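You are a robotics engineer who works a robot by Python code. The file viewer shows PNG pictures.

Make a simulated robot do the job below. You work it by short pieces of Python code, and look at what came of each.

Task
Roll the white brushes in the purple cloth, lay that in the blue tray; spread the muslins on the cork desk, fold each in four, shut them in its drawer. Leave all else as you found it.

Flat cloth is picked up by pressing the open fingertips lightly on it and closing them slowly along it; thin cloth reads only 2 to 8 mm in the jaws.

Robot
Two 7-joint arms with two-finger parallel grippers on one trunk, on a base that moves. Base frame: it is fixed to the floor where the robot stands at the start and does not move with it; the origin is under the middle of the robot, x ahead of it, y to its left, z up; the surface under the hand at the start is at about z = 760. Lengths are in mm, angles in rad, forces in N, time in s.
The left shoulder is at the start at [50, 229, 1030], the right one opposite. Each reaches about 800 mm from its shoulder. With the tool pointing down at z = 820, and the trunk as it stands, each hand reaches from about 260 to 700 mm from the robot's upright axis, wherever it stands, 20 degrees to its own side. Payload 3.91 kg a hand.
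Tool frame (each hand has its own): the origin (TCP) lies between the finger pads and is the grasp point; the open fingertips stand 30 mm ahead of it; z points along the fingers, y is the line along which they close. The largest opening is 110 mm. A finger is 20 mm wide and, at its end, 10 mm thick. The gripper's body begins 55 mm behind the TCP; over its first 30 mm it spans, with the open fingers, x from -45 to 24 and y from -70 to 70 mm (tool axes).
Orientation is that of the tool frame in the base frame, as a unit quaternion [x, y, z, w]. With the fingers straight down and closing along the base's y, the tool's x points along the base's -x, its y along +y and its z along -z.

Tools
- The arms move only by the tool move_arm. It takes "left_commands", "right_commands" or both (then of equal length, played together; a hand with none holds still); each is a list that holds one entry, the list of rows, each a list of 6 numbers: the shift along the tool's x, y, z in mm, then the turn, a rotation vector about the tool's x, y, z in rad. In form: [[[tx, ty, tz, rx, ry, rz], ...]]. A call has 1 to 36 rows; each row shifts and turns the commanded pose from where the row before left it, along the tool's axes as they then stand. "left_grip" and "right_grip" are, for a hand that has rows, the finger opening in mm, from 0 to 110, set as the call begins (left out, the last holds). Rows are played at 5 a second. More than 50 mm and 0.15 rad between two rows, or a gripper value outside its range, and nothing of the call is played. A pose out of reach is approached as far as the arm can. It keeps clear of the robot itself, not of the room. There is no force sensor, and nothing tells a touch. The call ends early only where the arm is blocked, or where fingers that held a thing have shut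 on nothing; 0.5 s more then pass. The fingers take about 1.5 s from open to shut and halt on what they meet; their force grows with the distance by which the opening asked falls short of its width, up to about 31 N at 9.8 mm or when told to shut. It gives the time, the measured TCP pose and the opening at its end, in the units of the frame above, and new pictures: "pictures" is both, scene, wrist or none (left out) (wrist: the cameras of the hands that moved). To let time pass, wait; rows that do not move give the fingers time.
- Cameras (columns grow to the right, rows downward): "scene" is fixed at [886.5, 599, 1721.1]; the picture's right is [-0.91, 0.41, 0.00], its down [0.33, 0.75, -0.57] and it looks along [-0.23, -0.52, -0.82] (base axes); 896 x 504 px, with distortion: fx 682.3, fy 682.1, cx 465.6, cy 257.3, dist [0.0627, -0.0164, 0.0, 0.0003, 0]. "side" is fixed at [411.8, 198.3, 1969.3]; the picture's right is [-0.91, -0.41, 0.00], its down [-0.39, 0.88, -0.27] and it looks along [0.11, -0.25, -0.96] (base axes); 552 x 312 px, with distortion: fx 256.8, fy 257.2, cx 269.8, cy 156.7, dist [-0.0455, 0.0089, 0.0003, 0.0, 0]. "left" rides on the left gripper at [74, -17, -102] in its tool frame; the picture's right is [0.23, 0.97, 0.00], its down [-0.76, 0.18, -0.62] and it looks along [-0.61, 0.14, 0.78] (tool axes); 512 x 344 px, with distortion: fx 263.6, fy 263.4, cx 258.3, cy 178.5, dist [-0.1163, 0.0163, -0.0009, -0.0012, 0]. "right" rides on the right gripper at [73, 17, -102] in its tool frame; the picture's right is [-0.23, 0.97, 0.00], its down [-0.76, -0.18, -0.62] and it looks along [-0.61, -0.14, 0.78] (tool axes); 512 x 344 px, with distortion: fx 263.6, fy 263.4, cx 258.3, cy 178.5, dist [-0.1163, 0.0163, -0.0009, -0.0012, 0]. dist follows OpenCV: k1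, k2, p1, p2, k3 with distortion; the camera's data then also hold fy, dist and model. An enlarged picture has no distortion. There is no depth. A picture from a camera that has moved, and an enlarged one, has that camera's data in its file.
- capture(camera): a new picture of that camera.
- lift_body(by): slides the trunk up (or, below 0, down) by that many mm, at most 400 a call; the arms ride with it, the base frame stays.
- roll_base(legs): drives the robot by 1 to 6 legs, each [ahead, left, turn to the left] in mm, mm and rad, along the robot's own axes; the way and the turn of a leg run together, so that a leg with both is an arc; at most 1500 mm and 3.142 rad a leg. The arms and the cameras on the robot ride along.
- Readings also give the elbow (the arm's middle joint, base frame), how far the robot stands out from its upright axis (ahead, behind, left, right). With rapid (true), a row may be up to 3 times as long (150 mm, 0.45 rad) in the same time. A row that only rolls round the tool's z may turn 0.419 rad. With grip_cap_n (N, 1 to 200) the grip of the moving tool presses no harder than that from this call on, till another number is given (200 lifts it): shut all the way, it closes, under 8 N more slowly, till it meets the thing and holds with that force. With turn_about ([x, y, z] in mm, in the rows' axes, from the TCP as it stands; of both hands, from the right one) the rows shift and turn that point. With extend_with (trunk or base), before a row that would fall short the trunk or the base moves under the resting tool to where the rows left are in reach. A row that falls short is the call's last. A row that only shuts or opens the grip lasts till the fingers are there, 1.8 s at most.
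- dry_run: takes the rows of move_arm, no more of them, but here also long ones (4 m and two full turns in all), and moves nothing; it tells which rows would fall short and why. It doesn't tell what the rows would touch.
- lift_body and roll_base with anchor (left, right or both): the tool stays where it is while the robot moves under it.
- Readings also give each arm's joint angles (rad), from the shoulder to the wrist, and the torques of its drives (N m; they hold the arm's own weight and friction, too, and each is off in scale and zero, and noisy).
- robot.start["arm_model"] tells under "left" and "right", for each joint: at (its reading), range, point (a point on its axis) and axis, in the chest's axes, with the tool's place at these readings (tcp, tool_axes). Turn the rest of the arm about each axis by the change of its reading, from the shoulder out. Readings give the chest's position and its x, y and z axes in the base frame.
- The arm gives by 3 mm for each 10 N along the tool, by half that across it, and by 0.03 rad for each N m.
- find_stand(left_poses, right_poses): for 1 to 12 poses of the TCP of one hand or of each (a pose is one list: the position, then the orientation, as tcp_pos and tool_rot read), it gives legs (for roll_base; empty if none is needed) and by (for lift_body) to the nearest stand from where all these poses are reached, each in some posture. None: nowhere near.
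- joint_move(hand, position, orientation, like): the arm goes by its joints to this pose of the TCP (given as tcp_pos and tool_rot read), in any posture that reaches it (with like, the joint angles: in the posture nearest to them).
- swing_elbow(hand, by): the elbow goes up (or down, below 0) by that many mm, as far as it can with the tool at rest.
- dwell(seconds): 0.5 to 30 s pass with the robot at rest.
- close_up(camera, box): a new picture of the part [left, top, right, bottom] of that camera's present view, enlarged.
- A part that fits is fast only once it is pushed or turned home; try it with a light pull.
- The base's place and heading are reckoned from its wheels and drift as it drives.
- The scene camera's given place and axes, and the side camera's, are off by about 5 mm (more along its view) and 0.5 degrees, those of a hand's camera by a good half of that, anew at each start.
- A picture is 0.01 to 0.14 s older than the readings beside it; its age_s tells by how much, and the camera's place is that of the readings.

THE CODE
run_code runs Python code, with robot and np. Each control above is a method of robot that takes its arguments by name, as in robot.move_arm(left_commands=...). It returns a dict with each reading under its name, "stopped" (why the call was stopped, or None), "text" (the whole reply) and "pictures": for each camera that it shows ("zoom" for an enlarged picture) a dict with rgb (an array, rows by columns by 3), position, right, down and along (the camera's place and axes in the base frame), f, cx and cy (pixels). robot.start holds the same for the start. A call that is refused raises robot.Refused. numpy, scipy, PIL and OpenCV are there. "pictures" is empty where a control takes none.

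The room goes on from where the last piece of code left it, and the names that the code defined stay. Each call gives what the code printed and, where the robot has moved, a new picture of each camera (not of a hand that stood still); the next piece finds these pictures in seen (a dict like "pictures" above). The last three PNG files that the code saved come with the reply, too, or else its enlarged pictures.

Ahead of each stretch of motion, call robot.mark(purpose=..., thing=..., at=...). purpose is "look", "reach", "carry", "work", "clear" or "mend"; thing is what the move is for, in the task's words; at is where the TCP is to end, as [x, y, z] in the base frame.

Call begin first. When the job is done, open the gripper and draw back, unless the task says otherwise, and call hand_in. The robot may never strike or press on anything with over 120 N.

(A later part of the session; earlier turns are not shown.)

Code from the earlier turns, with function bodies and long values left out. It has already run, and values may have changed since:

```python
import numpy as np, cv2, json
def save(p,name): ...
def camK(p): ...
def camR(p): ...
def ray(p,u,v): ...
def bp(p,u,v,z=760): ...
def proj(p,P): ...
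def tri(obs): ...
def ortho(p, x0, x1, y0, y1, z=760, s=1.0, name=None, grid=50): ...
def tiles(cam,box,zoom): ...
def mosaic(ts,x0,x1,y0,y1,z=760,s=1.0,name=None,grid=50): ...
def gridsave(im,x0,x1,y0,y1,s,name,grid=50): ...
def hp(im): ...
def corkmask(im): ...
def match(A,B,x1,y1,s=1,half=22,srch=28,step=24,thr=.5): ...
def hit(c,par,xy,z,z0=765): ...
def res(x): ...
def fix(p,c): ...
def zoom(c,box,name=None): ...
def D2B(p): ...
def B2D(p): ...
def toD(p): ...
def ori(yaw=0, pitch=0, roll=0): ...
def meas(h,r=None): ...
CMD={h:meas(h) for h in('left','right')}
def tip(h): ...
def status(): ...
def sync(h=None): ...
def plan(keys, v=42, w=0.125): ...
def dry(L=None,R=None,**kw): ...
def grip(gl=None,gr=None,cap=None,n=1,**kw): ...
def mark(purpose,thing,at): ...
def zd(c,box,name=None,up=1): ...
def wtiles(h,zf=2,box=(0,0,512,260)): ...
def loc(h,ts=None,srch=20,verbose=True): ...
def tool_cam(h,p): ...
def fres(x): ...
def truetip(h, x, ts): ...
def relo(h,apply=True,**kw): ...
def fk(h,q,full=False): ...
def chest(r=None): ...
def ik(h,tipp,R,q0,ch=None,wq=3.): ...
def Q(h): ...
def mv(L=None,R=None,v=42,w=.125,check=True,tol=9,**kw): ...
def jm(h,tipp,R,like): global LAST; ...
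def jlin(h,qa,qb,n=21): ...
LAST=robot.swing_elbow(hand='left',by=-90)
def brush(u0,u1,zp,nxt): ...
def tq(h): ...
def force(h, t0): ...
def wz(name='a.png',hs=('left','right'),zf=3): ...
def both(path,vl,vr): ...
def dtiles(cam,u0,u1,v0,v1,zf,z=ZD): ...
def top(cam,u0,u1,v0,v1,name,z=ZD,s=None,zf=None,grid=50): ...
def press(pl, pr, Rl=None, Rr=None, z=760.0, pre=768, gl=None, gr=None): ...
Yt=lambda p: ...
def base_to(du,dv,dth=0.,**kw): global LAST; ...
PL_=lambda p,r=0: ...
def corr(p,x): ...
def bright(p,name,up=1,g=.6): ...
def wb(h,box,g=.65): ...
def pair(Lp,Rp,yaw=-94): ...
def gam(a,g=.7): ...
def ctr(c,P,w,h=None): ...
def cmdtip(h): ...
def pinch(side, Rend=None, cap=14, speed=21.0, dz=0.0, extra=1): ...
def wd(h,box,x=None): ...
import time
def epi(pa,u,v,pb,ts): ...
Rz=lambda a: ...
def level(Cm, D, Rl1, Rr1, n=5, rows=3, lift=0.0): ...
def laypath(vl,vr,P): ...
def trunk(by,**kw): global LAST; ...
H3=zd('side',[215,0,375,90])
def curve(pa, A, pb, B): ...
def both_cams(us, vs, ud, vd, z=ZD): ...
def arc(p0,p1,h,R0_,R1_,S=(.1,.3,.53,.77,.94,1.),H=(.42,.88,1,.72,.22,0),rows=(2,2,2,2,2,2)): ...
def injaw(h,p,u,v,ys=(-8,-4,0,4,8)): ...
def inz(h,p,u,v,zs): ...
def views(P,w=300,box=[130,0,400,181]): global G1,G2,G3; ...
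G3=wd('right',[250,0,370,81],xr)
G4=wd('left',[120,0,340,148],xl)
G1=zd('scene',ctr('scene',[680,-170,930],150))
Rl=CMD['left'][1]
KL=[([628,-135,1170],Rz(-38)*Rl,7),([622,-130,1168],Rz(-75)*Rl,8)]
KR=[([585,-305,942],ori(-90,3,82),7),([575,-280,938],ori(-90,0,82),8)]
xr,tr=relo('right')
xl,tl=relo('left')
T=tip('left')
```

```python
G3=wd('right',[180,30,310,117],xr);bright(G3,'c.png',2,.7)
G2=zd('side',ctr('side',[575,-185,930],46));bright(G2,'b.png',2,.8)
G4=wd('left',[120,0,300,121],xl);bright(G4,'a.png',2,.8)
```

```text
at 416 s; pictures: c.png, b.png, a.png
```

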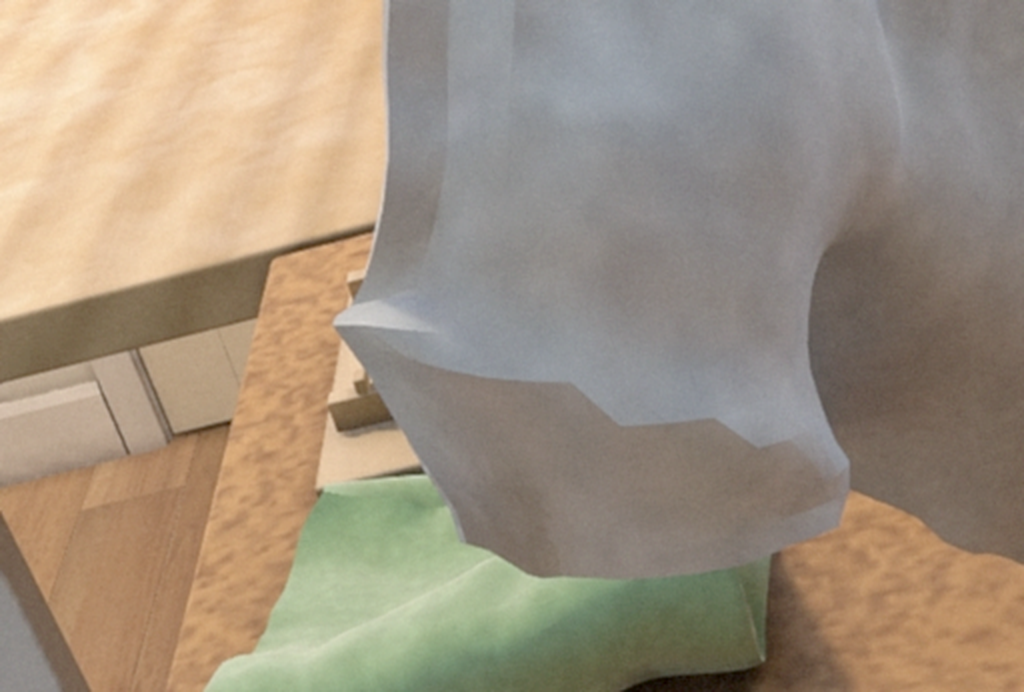

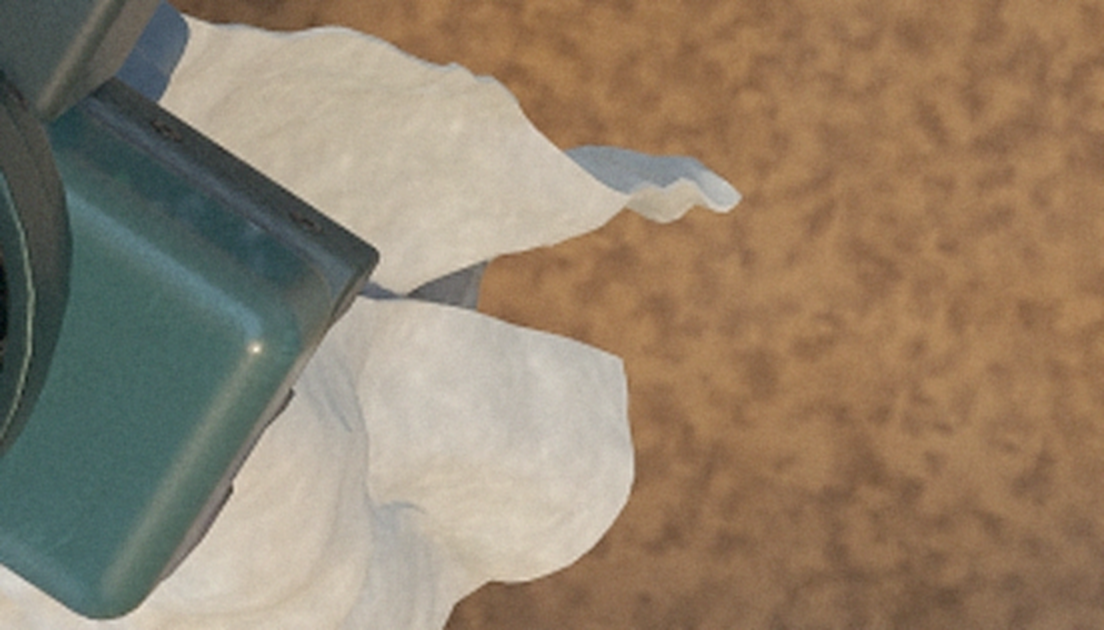

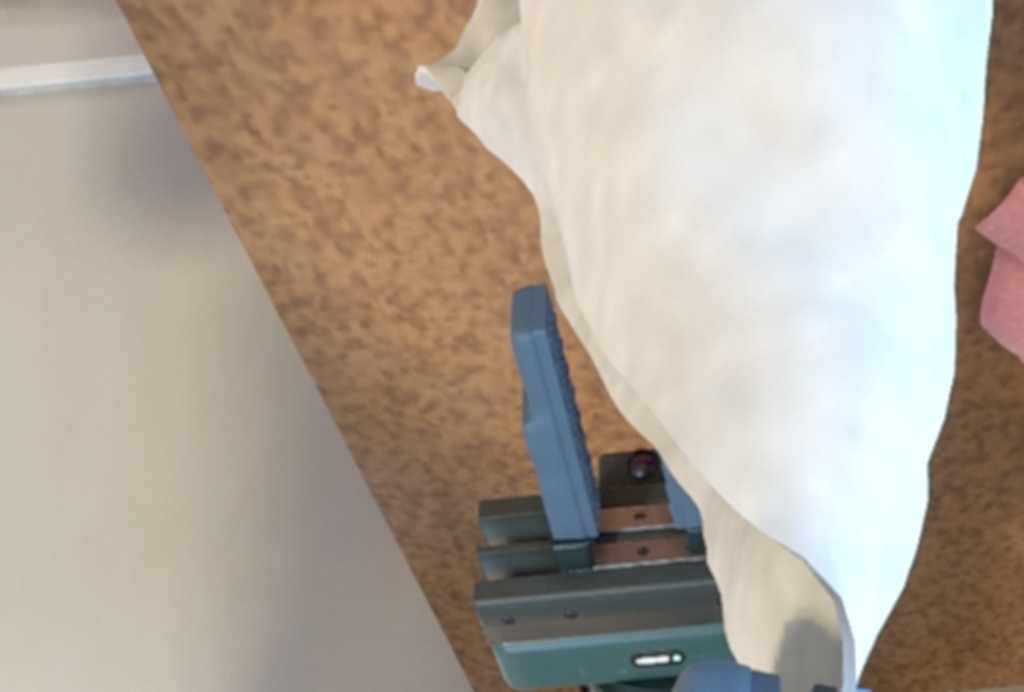

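```python
X,e=tri([(G3,335/2,322/2),(G2,741/2,200/2),(G4,415/2,75/2)]);print('kink',X,e,np.linalg.norm(X-T))
for q in[(465,542),(535,576),(835,528),(850,470),(575,383),(385,180)]:
    print(q);epi(G3,q[0]/2,q[1]/2,G2,np.arange(225,285,12.))
```

```text
kink [ 550.17 -207.4   956.62] [array([-0.5,  1.4]), array([-1.6,  0.4]), array([-0.8,  1. ])] 232.68812262547954
(465, 542)
225 [ 555. -204.  929.] [352. 131.] dist 255.0
237 [ 553. -194.  924.] [349. 164.] dist 258.0
249 [ 551. -183.  918.] [346. 197.] dist 262.0
261 [ 549. -173.  913.] [342. 230.] dist 265.0
273 [ 547. -162.  907.] [339. 262.] dist 270.0
(535, 576)
225 [ 562. -206.  924.] [336. 126.] dist 259.0
237 [ 561. -195.  918.] [332. 159.] dist 262.0
249 [ 559. -185.  913.] [328. 192.] dist 265.0
261 [ 557. -175.  907.] [324. 224.] dist 269.0
273 [ 556. -164.  901.] [319. 256.] dist 274.0
(835, 528)
225 [ 595. -205.  921.] [248. 105.] dist 256.0
237 [ 596. -194.  915.] [239. 136.] dist 259.0
249 [ 596. -184.  910.] [231. 167.] dist 262.0
261 [ 596. -174.  904.] [222. 199.] dist 266.0
273 [ 596. -163.  898.] [213. 229.] dist 271.0
(850, 470)
225 [ 598. -202.  926.] [238. 105.] dist 250.0
237 [ 598. -192.  921.] [229. 136.] dist 253.0
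249 [ 599. -181.  915.] [220. 168.] dist 256.0
261 [ 599. -170.  909.] [211. 199.] dist 260.0
273 [ 599. -160.  904.] [201. 230.] dist 264.0
(575, 383)
225 [ 571. -197.  940.] [304. 127.] dist 239.0
237 [ 570. -186.  935.] [298. 161.] dist 242.0
249 [ 568. -175.  930.] [292. 194.] dist 244.0
261 [ 567. -164.  926.] [286. 227.] dist 248.0
273 [ 566. -153.  921.] [280. 260.] dist 251.0
(385, 180)
225 [ 556. -190.  963.] [336. 135.] dist 220.0
237 [ 554. -179.  959.] [332. 169.] dist 221.0
249 [ 552. -167.  955.] [328. 204.] dist 223.0
261 [ 550. -156.  952.] [323. 238.] dist 226.0
273 [ 549. -145.  948.] [319. 272.] dist 229.0
at 416 s; pictures: none, as the robot has not moved
```

```python
sync()
Rg=Rz(-74)*ori(-90,0,84);dq=Rg.apply([0,0,1]);TQ=np.array([573,-212,940.])
KR=[([535,-262,944],Rz(-40)*ori(-90,0,83),6),(TQ-48*dq,Rg,5),(TQ,Rg,5)]
dry(None,KR)
mark('reach','grey muslin',TQ)
mv(R=KR,gr=26,cap=14)
time.sleep(1.5);xr,tr=relo('right',apply=True)
G3=wd('right',[170,70,350,191],xr);bright(G3,'c.png',2,.7)
G2=zd('side',ctr('side',[565,-205,935],46));bright(G2,'b.png',2,.8);print(status())
```

```text
16 rows: every row is in reach
right 16 rows tip [ 573.1  -212.01  940.26] err [ 0.1  -0.03  0.27] w 26.4
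right n 380 cam shift [1.81 2.54 5.51] rot mrad [ 9.01  3.59 10.17] med 0.16 tip shift [0.97 4.5  5.56]
right true tip [ 575.6  -212.93  939.96] off [-0.51  3.94  3.71] was [-3.01  4.86  4.01] rot [ 8.75  4.04 10.34]
left tip [ 618.76 -131.28 1165.59] meas-cmd [0.01 0.1  0.  ] rot err mrad [0.23 1.26 4.18] w 2.0 elb [ 455.  171. 1171.]
   q [1.76, 0.52, -1.06, 1.39, 1.95, -1.69, -0.82] tq [14.02, -0.49, 5.73, -0.02, 0.27, 0.46, 0.0]
right tip [ 575.6  -212.93  939.96] meas-cmd [ 0.1  -0.03  0.27] rot err mrad [0.61 0.64 0.66] w 26.4 elb [ 379. -577.  931.]
   q [0.86, 0.57, -1.53, 2.31, -0.55, -1.41, -1.72] tq [10.25, 1.07, 7.24, 5.61, -0.98, 0.25, -0.28]
t 419.6 stopped None chest [ 128.8  -192.82 1107.9 ]
None
at 421 s; pictures: scene, right, side, c.png, b.png
```

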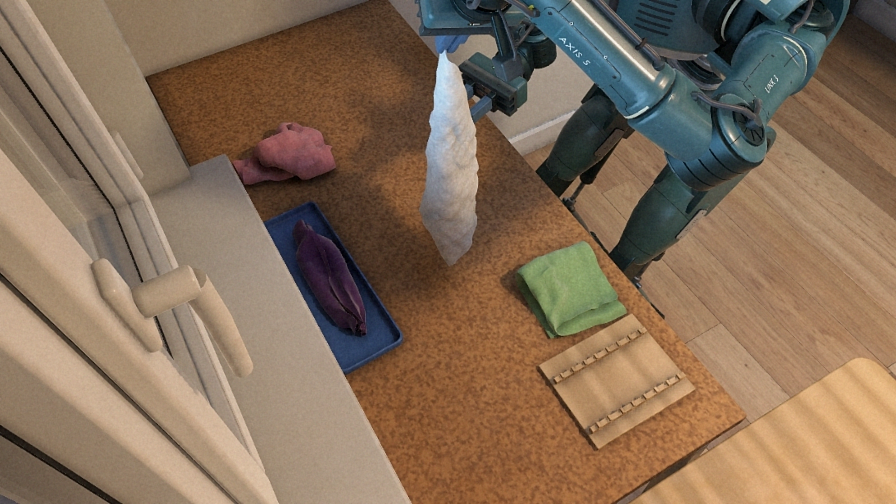

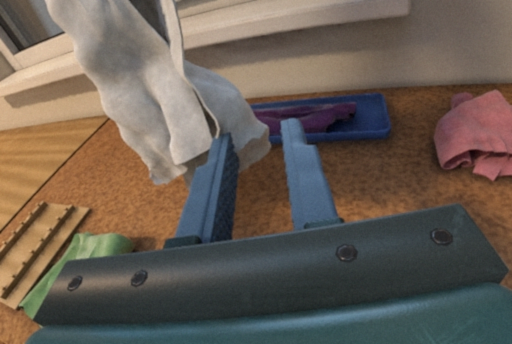

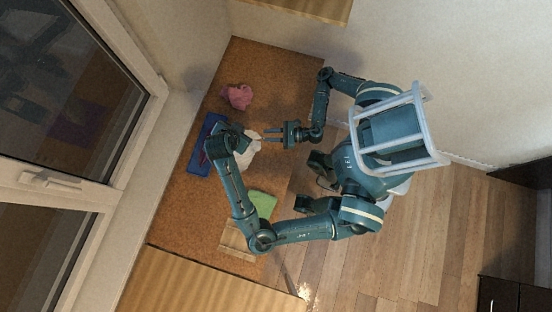

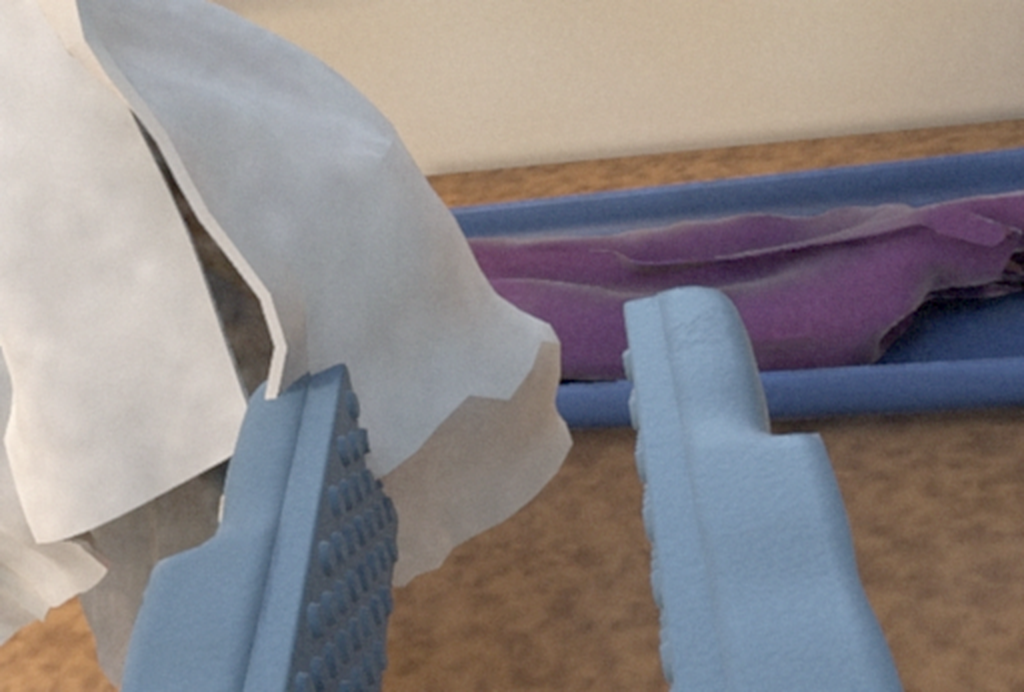

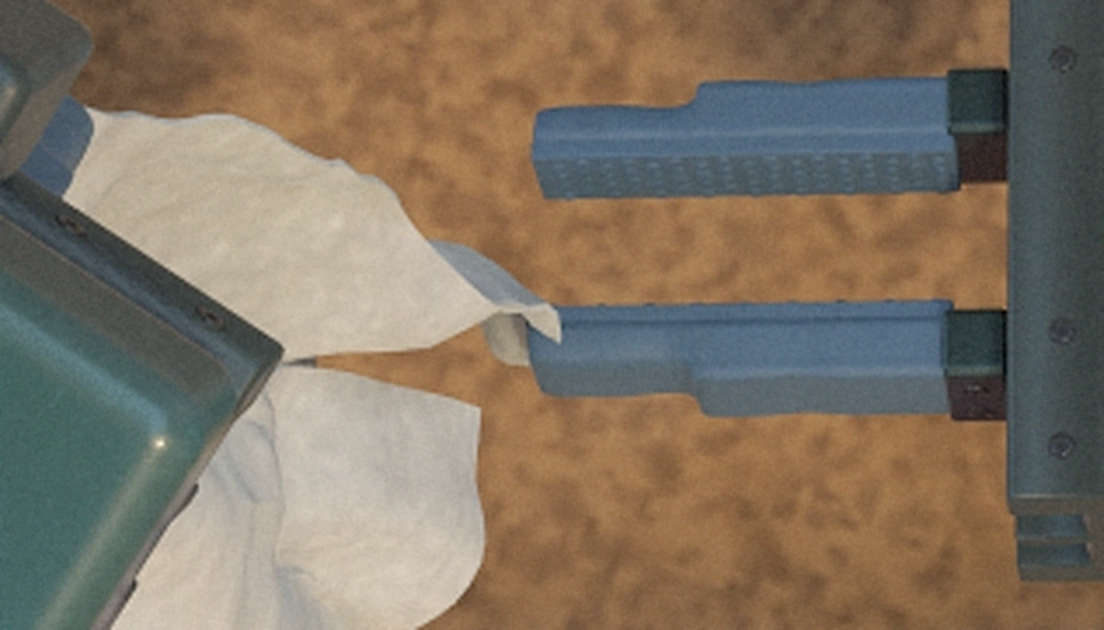

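```python
sync();mark('mend','grey muslin',[538,-212,940])
mv(R=[([556,-217,940],None,2),([534,-212,940],None,3)],gr=38,cap=14)
time.sleep(2.8)
```

```text
right 5 rows tip [ 533.91 -212.21  939.66] err [-0.09 -0.21 -0.34] w 38.3
at 423 s; pictures: scene, right, side
```

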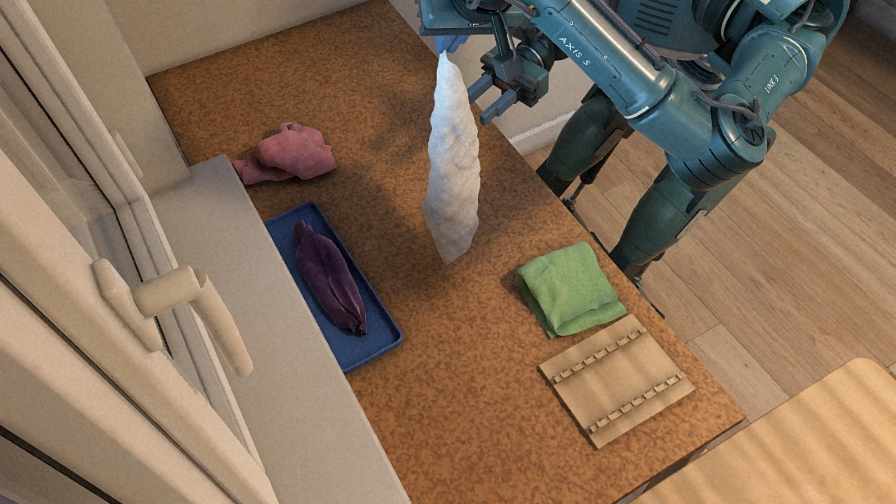

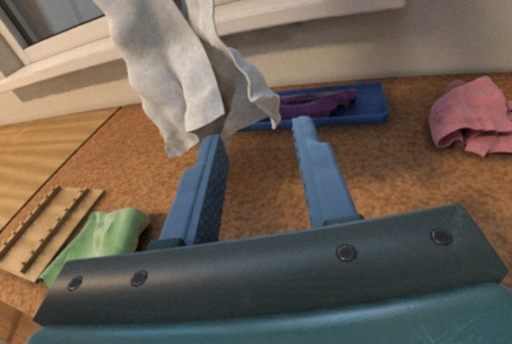

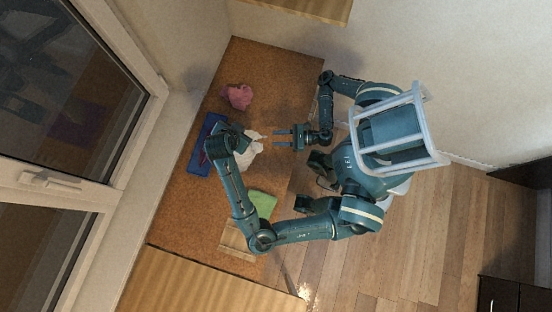

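```python
time.sleep(2.8);xr,tr=relo('right',apply=True)
G3=wd('right',[170,50,350,171],xr);bright(G3,'c.png',2,.7)
G2=zd('side',ctr('side',[565,-205,935],46));bright(G2,'b.png',2,.8)
```

```text
right n 506 cam shift [1.98 1.55 5.06] rot mrad [11.16  2.74 10.74] med 0.11 tip shift [1.18 3.76 5.32]
right true tip [ 534.12 -212.95  939.42] off [-0.3   3.2   3.47] was [-0.51  3.94  3.71] rot [10.89  3.19 10.9 ]
at 424 s; pictures: c.png, b.png
```

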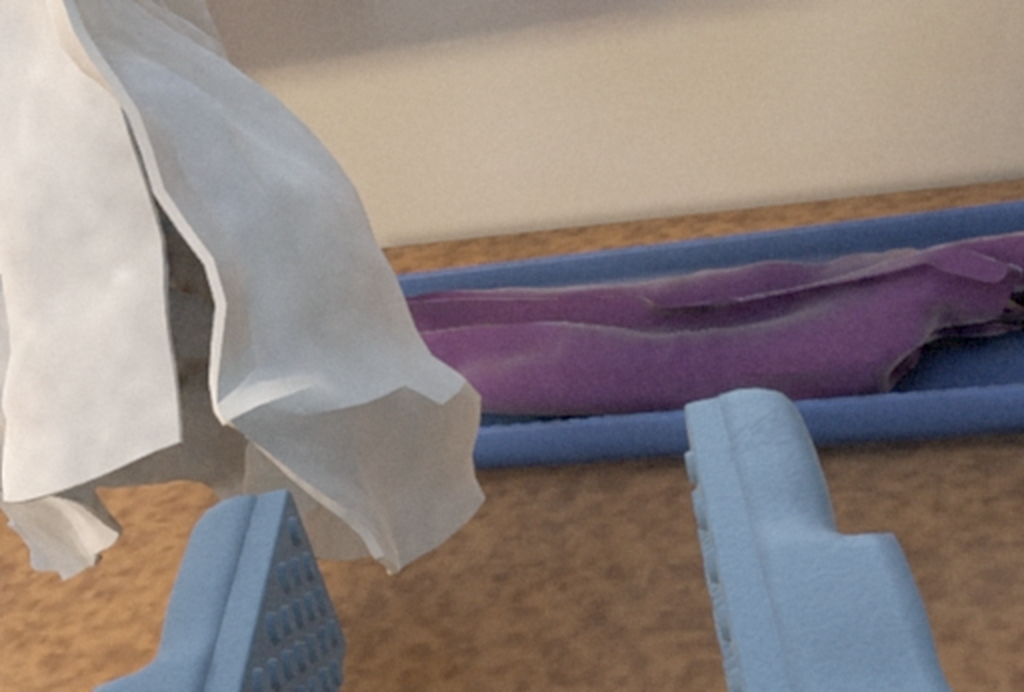

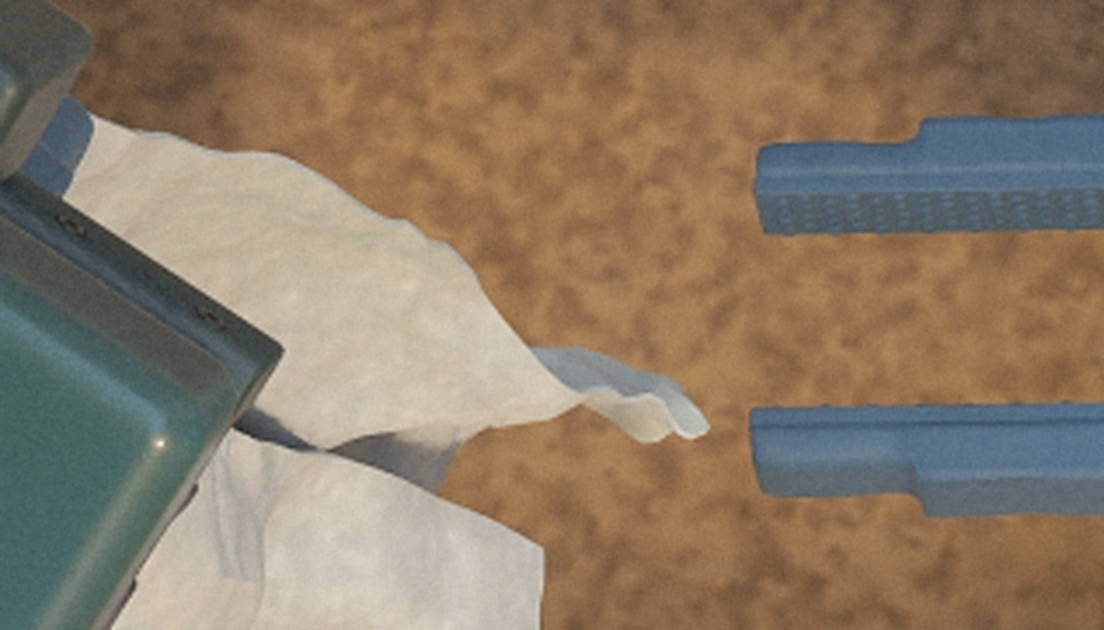

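```python
X,e=tri([(G3,222/2,420/2),(G2,707/2,432/2)]);print('kink',X,e,np.linalg.norm(X-T))
epi(G3,393/2,573/2,G2,np.arange(160,200,6.))
epi(G3,483/2,497/2,G2,np.arange(180,230,10.))
G3b=wd('right',[170,50,350,171],xr);print(np.abs(G3b['rgb'].astype(int)-G3['rgb']).mean())
bright(G3b,'c.png',2,.7)
```

```text
kink [ 531.67 -186.71  957.3 ] [array([-0.3,  0.3]), array([ 0.1, -0.1])] 232.42331349273
160 [ 533. -198.  935.] [359. 205.] dist 255.0
166 [ 537. -196.  932.] [346. 211.] dist 256.0
172 [ 542. -193.  928.] [332. 217.] dist 257.0
178 [ 546. -191.  925.] [319. 223.] dist 258.0
184 [ 550. -188.  921.] [306. 230.] dist 260.0
190 [ 554. -186.  918.] [293. 236.] dist 262.0
196 [ 558. -183.  914.] [280. 242.] dist 264.0
180 [ 556. -201.  928.] [299. 188.] dist 255.0
190 [ 564. -197.  922.] [277. 196.] dist 258.0
200 [ 571. -193.  917.] [254. 204.] dist 261.0
210 [ 579. -190.  911.] [232. 212.] dist 264.0
220 [ 586. -186.  906.] [210. 220.] dist 268.0
5.482393650650289
at 424 s; pictures: c.png
```

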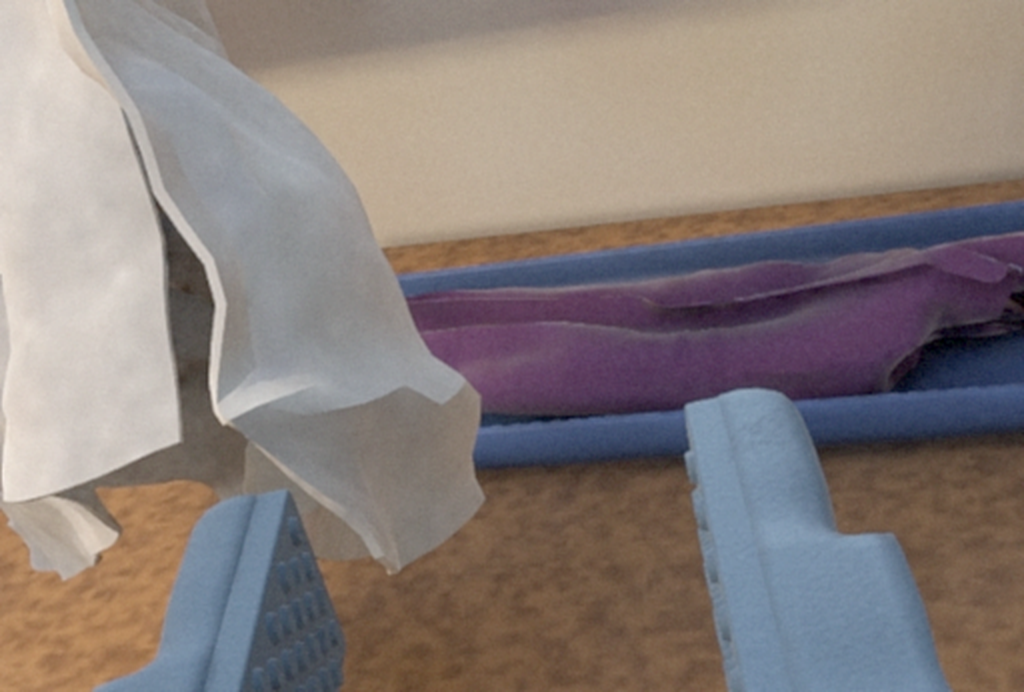

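```python
def dwell(s):
    global LAST
    LAST=robot.dwell(seconds=s)
dwell(4)
G3=wd('right',[170,50,350,171],xr);bright(G3,'c.png',2,.7)
G2=zd('side',ctr('side',[565,-205,935],46));bright(G2,'b.png',2,.8)
```

```text
at 428 s; pictures: scene, side, c.png, b.png
```

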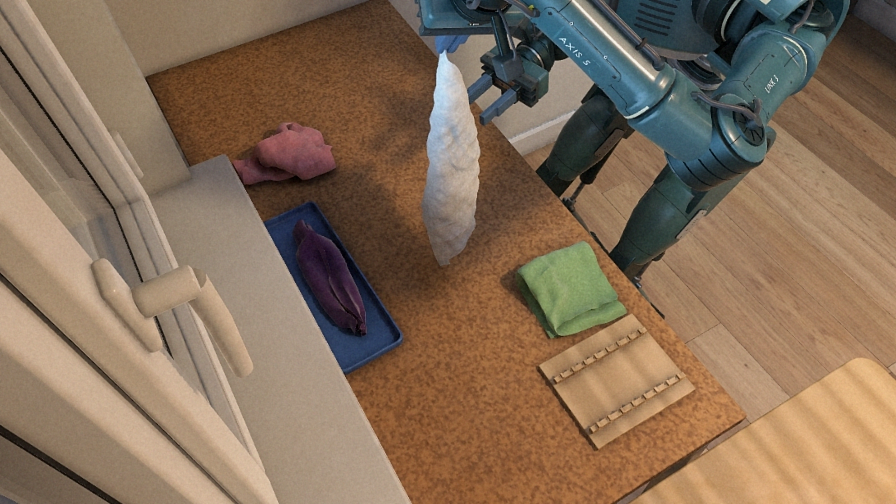

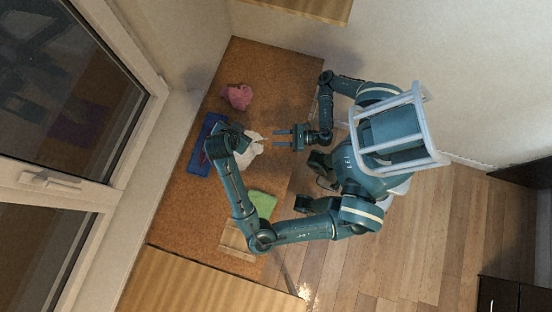

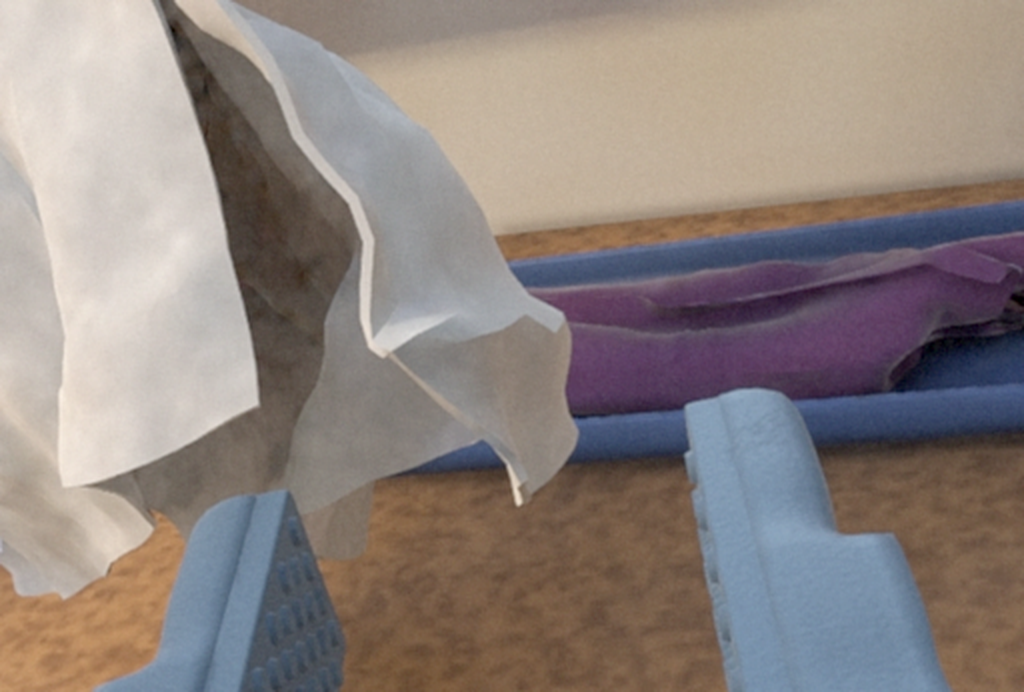

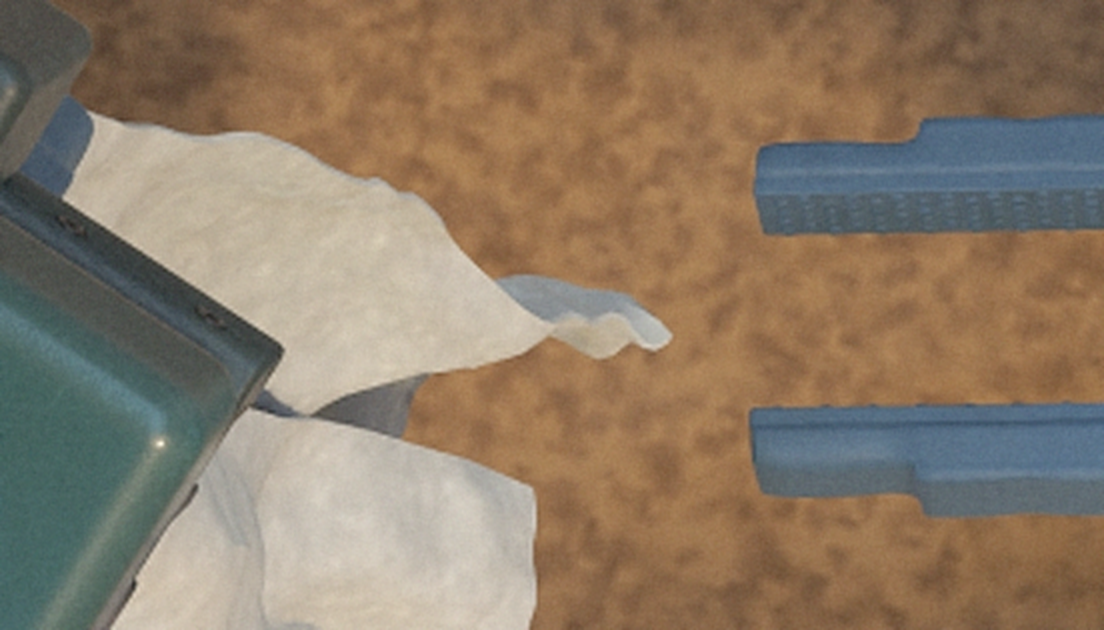

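```python
X,e=tri([(G3,378/2,350/2),(G2,672/2,340/2)]);print('kink',X,e)
epi(G3,520/2,503/2,G2,np.arange(166,200,6.))
dwell(4.3)
G3=wd('right',[170,50,350,171],xr);bright(G3,'c.png',2,.7)
G2=zd('side',ctr('side',[565,-205,935],46));bright(G2,'b.png',2,.8)
```

```text
kink [ 542.42 -200.74  957.65] [array([ 0.4, -0.2]), array([0.3, 0.3])]
166 [ 546. -209.  934.] [333. 167.] dist 255.0
172 [ 551. -207.  931.] [319. 172.] dist 256.0
178 [ 555. -205.  927.] [306. 177.] dist 257.0
184 [ 560. -203.  924.] [292. 181.] dist 259.0
190 [ 564. -201.  921.] [279. 186.] dist 261.0
196 [ 569. -199.  917.] [265. 191.] dist 262.0
at 432 s; pictures: scene, side, c.png, b.png
```

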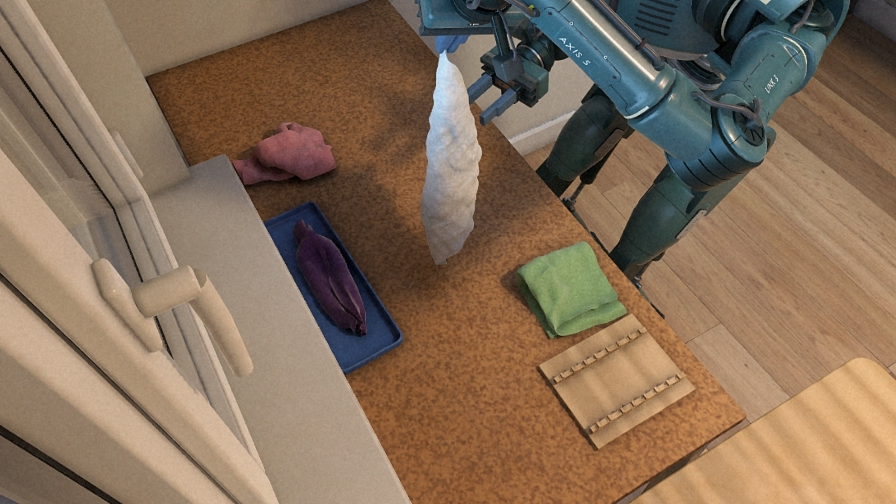

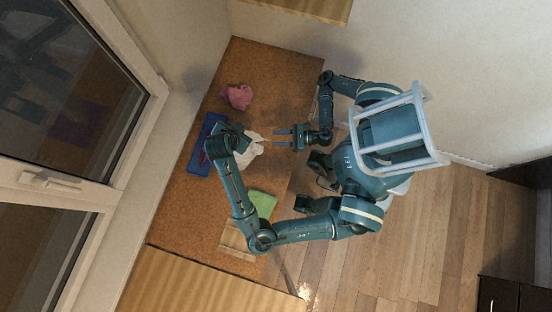

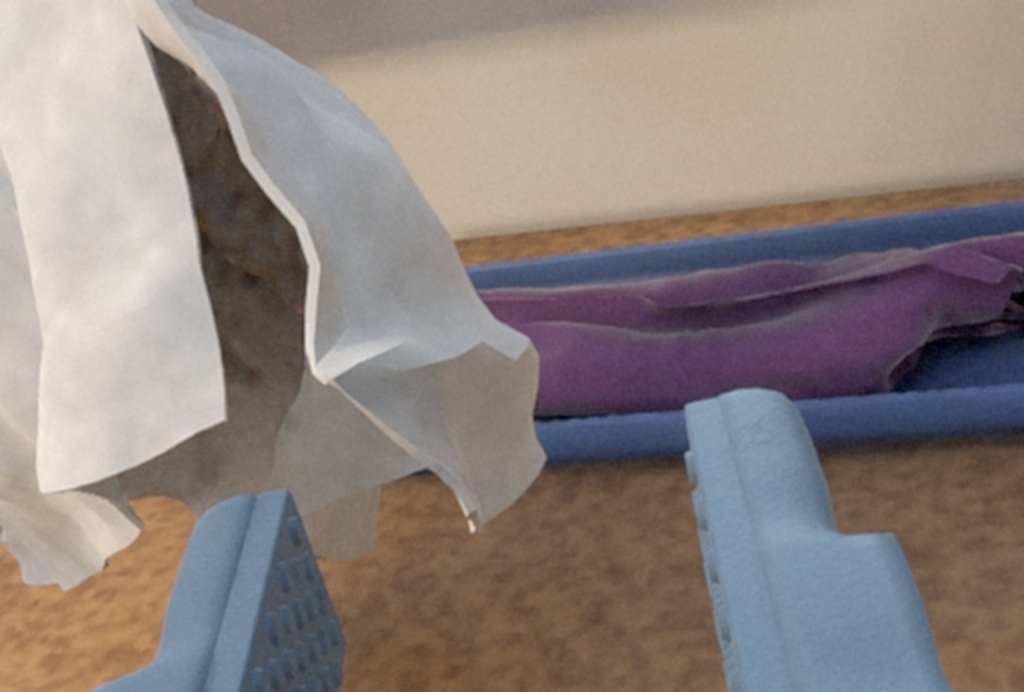

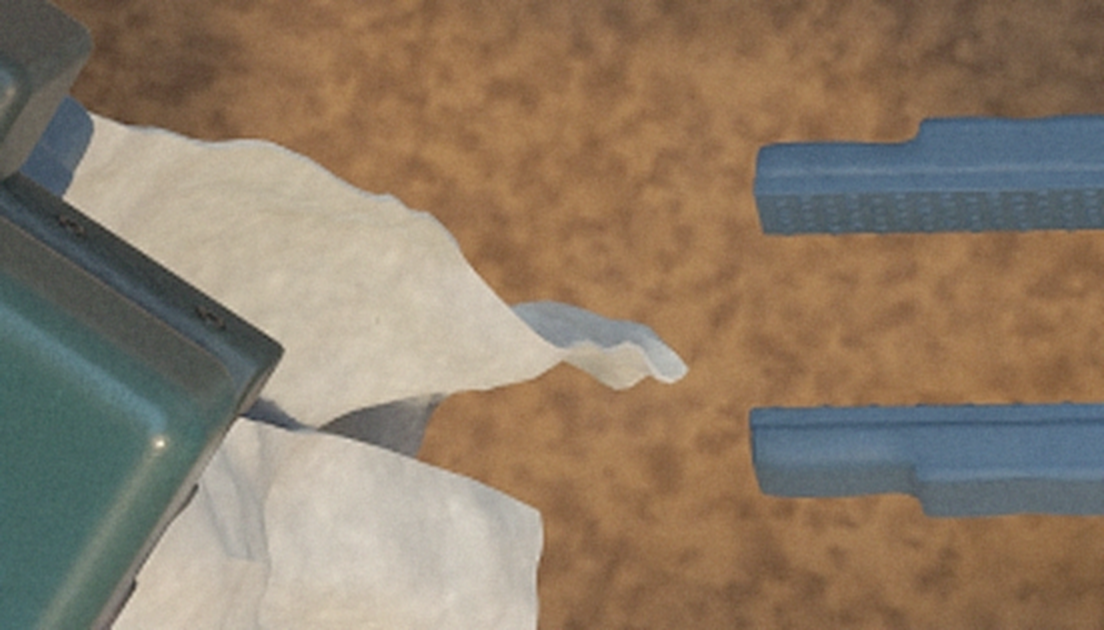

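```python
Rg=Rz(-84)*ori(-90,0,84);dq=Rg.apply([0,0,1]);TQ=np.array([566,-205,939.])
mark('mend','grey muslin',TQ)
mv(R=[([540,-208,939.5],Rg,2),(TQ,Rg,4)],cap=14)
G3=wd('right',[170,70,350,191],xr);bright(G3,'c.png',2,.7)
G2=zd('side',ctr('side',[565,-205,935],46));bright(G2,'b.png',2,.8)
```

```text
right 6 rows tip [ 566.36 -205.35  939.08] err [ 0.37 -0.33  0.13] w 38.3
at 435 s; pictures: scene, right, side, c.png, b.png
```

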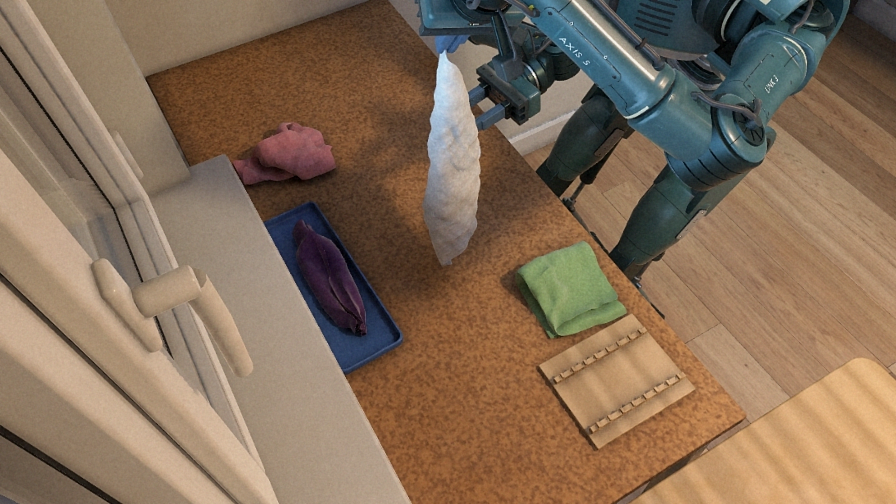

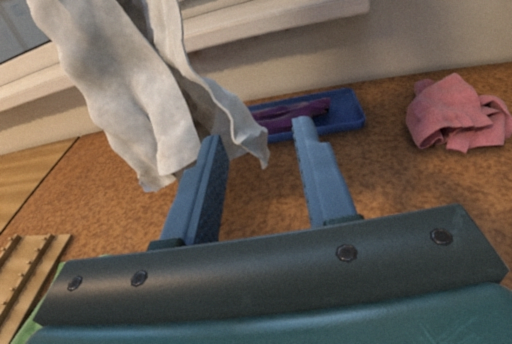

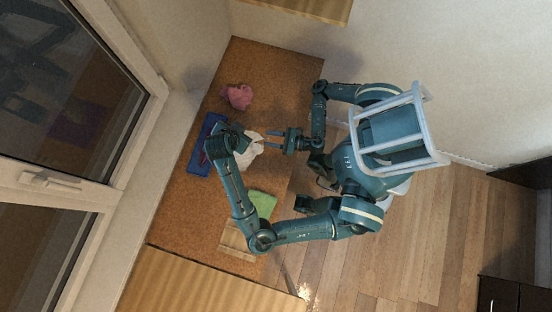

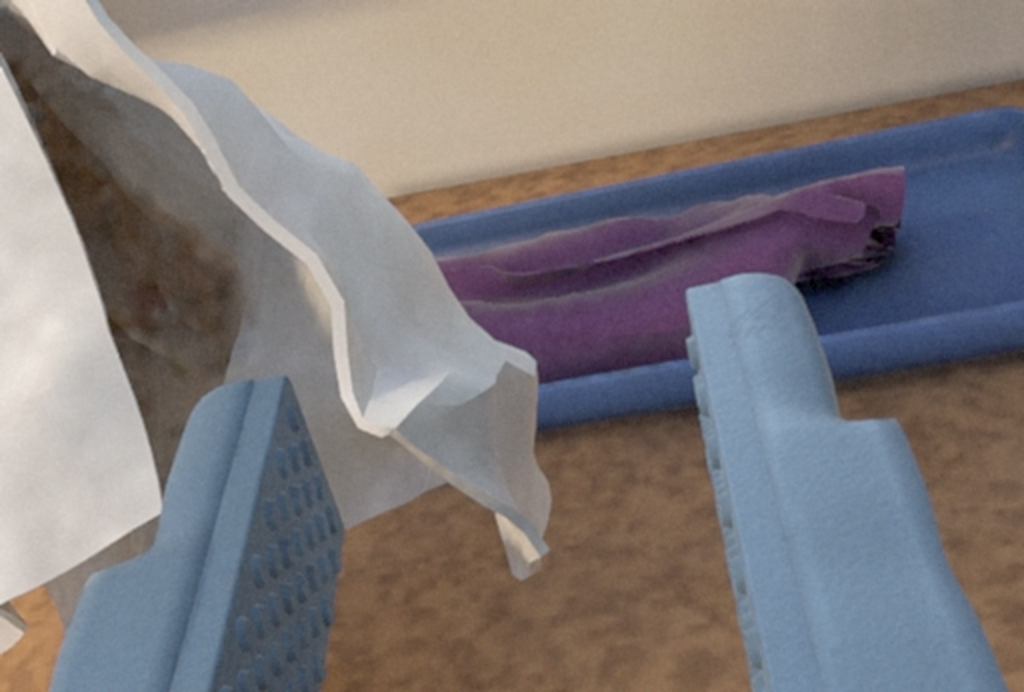

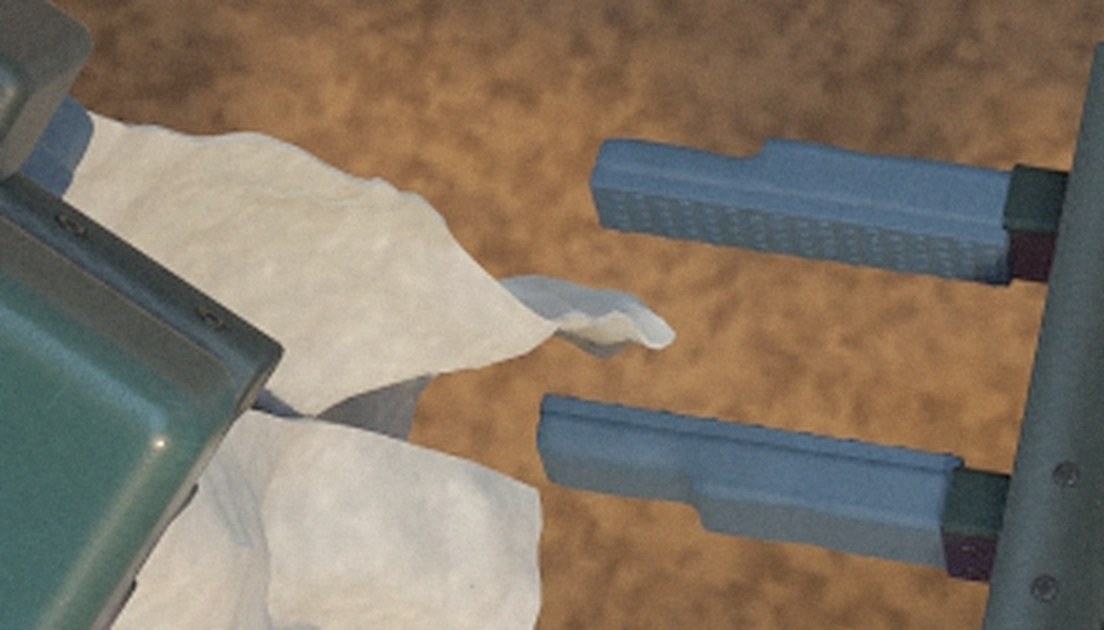

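```python
mv(R=[(TQ+[0,2,0],Rg,10)],gr=0,cap=14)
# shelf: its near front corner and front edge as the top camera saw them
r1=ray(H3,896/2,197/2);r2=ray(H3,115/2,1/2);o=np.array(H3['position'])
for z in(1150,1200,1250,1300,1350):print(z,(o+r1*(z-o[2])/r1[2]).round(),(o+r2*(z-o[2])/r2[2]).round())
# the left hand camera as it stood when it saw the shelf (green muslin hanging)
Rl0=Rz(-76)*ori(-95,28,-18);p0=np.array([605.8,61.9,1165.3])-Rl0.apply([0,0,30])
cam=dict(position=p0+Rl0.apply([74,-17,-102]),right=Rl0.apply([.23,.97,0]),down=Rl0.apply([-.76,.18,-.62]),along=Rl0.apply([-.61,.14,.78]))
K_=np.array([[263.6,0,258.3],[0,263.4,178.5],[0,0,1]]);D_=np.array([-.1163,.0163,-.0009,-.0012,0])
def wray(cam,x,y):
    n=cv2.undistortPoints(np.array([[[x,y]]],float),K_,D_).ravel();d=np.array(cam['along'])+n[0]*np.array(cam['right'])+n[1]*np.array(cam['down']);return d/np.linalg.norm(d)
for q in[(450,232),(512,203),(470,250),(512,222),(460,220),(440,247)]:
    d=wray(cam,*q);print(q,[(cam['position']+d*(vv-cam['position'][1])/d[1]).round().tolist() for vv in(-500,-600,-810)])
G4=wd('left',[200,100,512,310],xl);bright(G4,'a.png',2,.8)
pl=toD(robot.capture(camera='left')['pictures']['left'])
for q in[(100,190),(200,210),(320,232),(400,243),(345,213)]:
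    d=wray(pl,*q);print(q,[(np.array(pl['position'])+d*(vv-pl['position'][1])/d[1]).round().tolist() for vv in(-500,-600,-810)])
```

```text
right 10 rows tip [ 565.74 -202.73  938.84] err [-0.24  0.26 -0.07] w 2.0
1150 [ 374. -672. 1150.] [ 852. -669. 1150.]
1200 [ 378. -622. 1200.] [ 827. -619. 1200.]
1250 [ 381. -572. 1250.] [ 801. -570. 1250.]
1300 [ 385. -522. 1300.] [ 775. -520. 1300.]
1350 [ 388. -472. 1350.] [ 750. -470. 1350.]
(450, 232) [[472.0, -500.0, 1282.0], [438.0, -600.0, 1288.0], [368.0, -810.0, 1299.0]]
(512, 203) [[605.0, -500.0, 1291.0], [592.0, -600.0, 1297.0], [564.0, -810.0, 1311.0]]
(470, 250) [[486.0, -500.0, 1334.0], [454.0, -600.0, 1347.0], [388.0, -810.0, 1374.0]]
(512, 222) [[584.0, -500.0, 1321.0], [568.0, -600.0, 1333.0], [534.0, -810.0, 1356.0]]
(460, 220) [[505.0, -500.0, 1270.0], [476.0, -600.0, 1274.0], [416.0, -810.0, 1281.0]]
(440, 247) [[434.0, -500.0, 1301.0], [395.0, -600.0, 1309.0], [312.0, -810.0, 1326.0]]
(100, 190) [[261.0, -500.0, 1063.0], [190.0, -600.0, 1029.0], [38.0, -810.0, 957.0]]
(200, 210) [[483.0, -500.0, 1121.0], [455.0, -600.0, 1099.0], [397.0, -810.0, 1052.0]]
(320, 232) [[709.0, -500.0, 1181.0], [727.0, -600.0, 1171.0], [764.0, -810.0, 1149.0]]
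(400, 243) [[857.0, -500.0, 1216.0], [904.0, -600.0, 1212.0], [1003.0, -810.0, 1205.0]]
(345, 213) [[762.0, -500.0, 1150.0], [790.0, -600.0, 1133.0], [849.0, -810.0, 1098.0]]
at 440 s; pictures: scene, right, side, a.png
```

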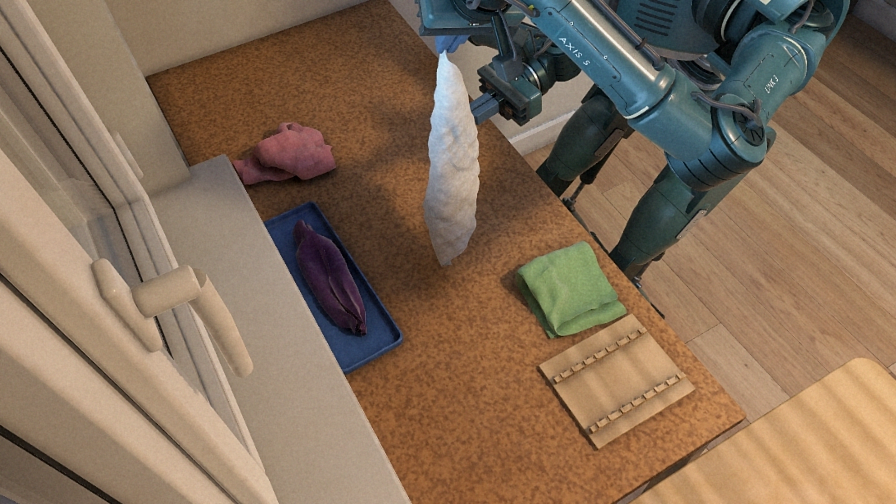

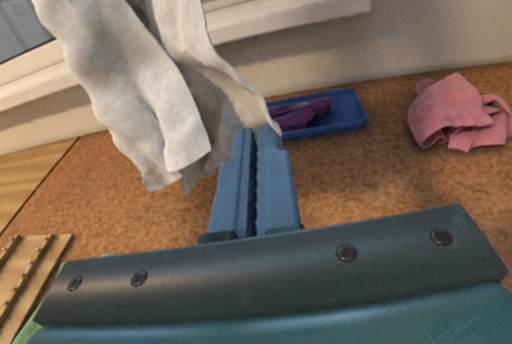

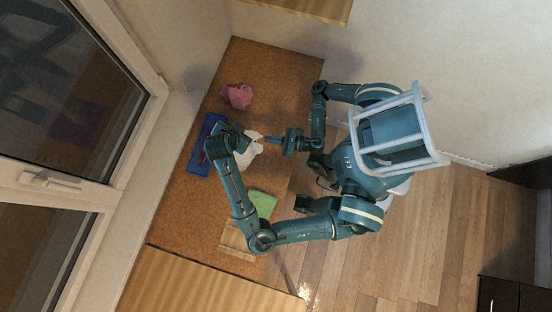

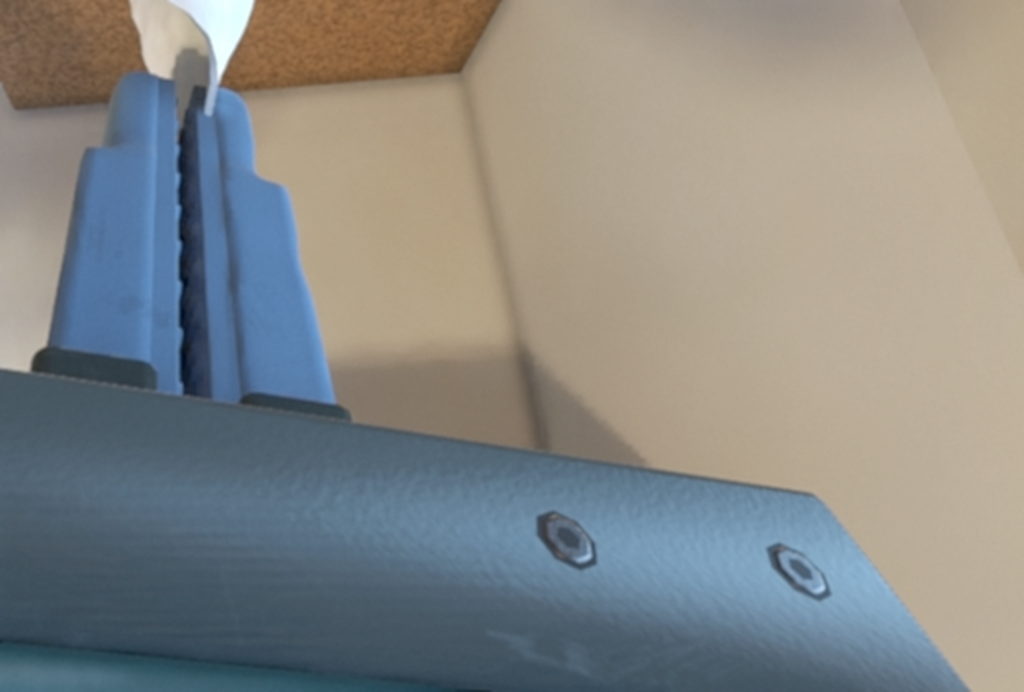

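```python
sync()
KL,KR=level([668,-160,1062],234,ori(-90,45,-14),ori(-90,55,14),lift=30)
q=Q('right')
for k in KR:
    q,e,el=ik('right',k[0],k[1],q);print(q.round(2),round(e,1),el.round())
dry(KL,KR)
mark('work','grey muslin',[668,-43,1062])
mv(L=KL,R=KR,cap=14)
dwell(2);print(status())
xl,tl=relo('left');xr,tr=relo('right')
G1=zd('scene',ctr('scene',[668,-160,940],380));bright(G1,'a.png',1,.8)
G2=zd('side',ctr('side',[668,-160,950],130));bright(G2,'b.png',2,.8)
wz('c.png',zf=1.3)
```

```text
[ 0.97  0.5  -1.44  2.36 -0.31 -1.62 -2.05] 0.0 [ 406. -559.  950.]
[ 1.15  0.6  -1.35  2.39  0.04 -1.56 -2.3 ] 0.0 [ 417. -587. 1003.]
[ 1.31  0.67 -1.29  2.34  0.35 -1.49 -2.59] 0.0 [ 420. -604. 1047.]
[ 1.45  0.68 -1.28  2.23  0.59 -1.46 -2.89] 0.0 [ 424. -607. 1082.]
[ 1.95  0.66 -1.73  2.09  0.89 -1.23 -2.98] 0.1 [ 412. -601. 1199.]
15 rows: every row is in reach
left 15 rows tip [ 668.47  -44.09 1063.02] err [ 0.5  -0.92  1.01] w 2.0
right 15 rows tip [ 667.75 -276.4  1062.52] err [-0.21  0.59  0.57] w 2.0
left tip [ 667.55  -43.87 1063.18] meas-cmd [-0.38 -0.72  1.21] rot err mrad [ 1.11  1.24 -8.05] w 2.0 elb [ 400.  257. 1127.]
   q [1.64, 0.87, -1.29, 2.06, 1.1, -1.37, -0.26] tq [11.3, 0.82, 6.44, -1.42, -0.8, -0.12, 0.0]
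right tip [ 667.67 -276.32 1062.22] meas-cmd [-0.3   0.7   0.27] rot err mrad [ 0.45  2.24 -1.38] w 2.0 elb [ 415. -602. 1187.]
   q [1.89, 0.66, -1.67, 2.09, 0.88, -1.27, -3.01] tq [14.52, 2.17, 8.98, -1.39, -0.81, -0.42, -0.26]
t 445.5 stopped None chest [ 128.82 -192.62 1107.1 ]
None
left n 299 cam shift [ 6.76 -1.04  2.71] rot mrad [ 6.41 -0.86 24.51] med 0.08 tip shift [9.01 1.97 2.23]
left true tip [ 671.18  -40.43 1062.82] off [4.28 7.22 2.34] was [0.65 3.78 2.69] rot [ 8.25 -2.57 23.46]
right n 372 cam shift [-2.16  2.85  1.46] rot mrad [2.72 0.2  5.27] med 0.07 tip shift [-1.92  3.66  1.3 ]
right true tip [ 665.01 -278.03 1060.43] off [-2.96  1.49  1.68] was [-0.3   3.2   3.47] rot [2.31 0.43 4.99]
at 446 s; pictures: scene, right, left, side, a.png, b.png, c.png
```

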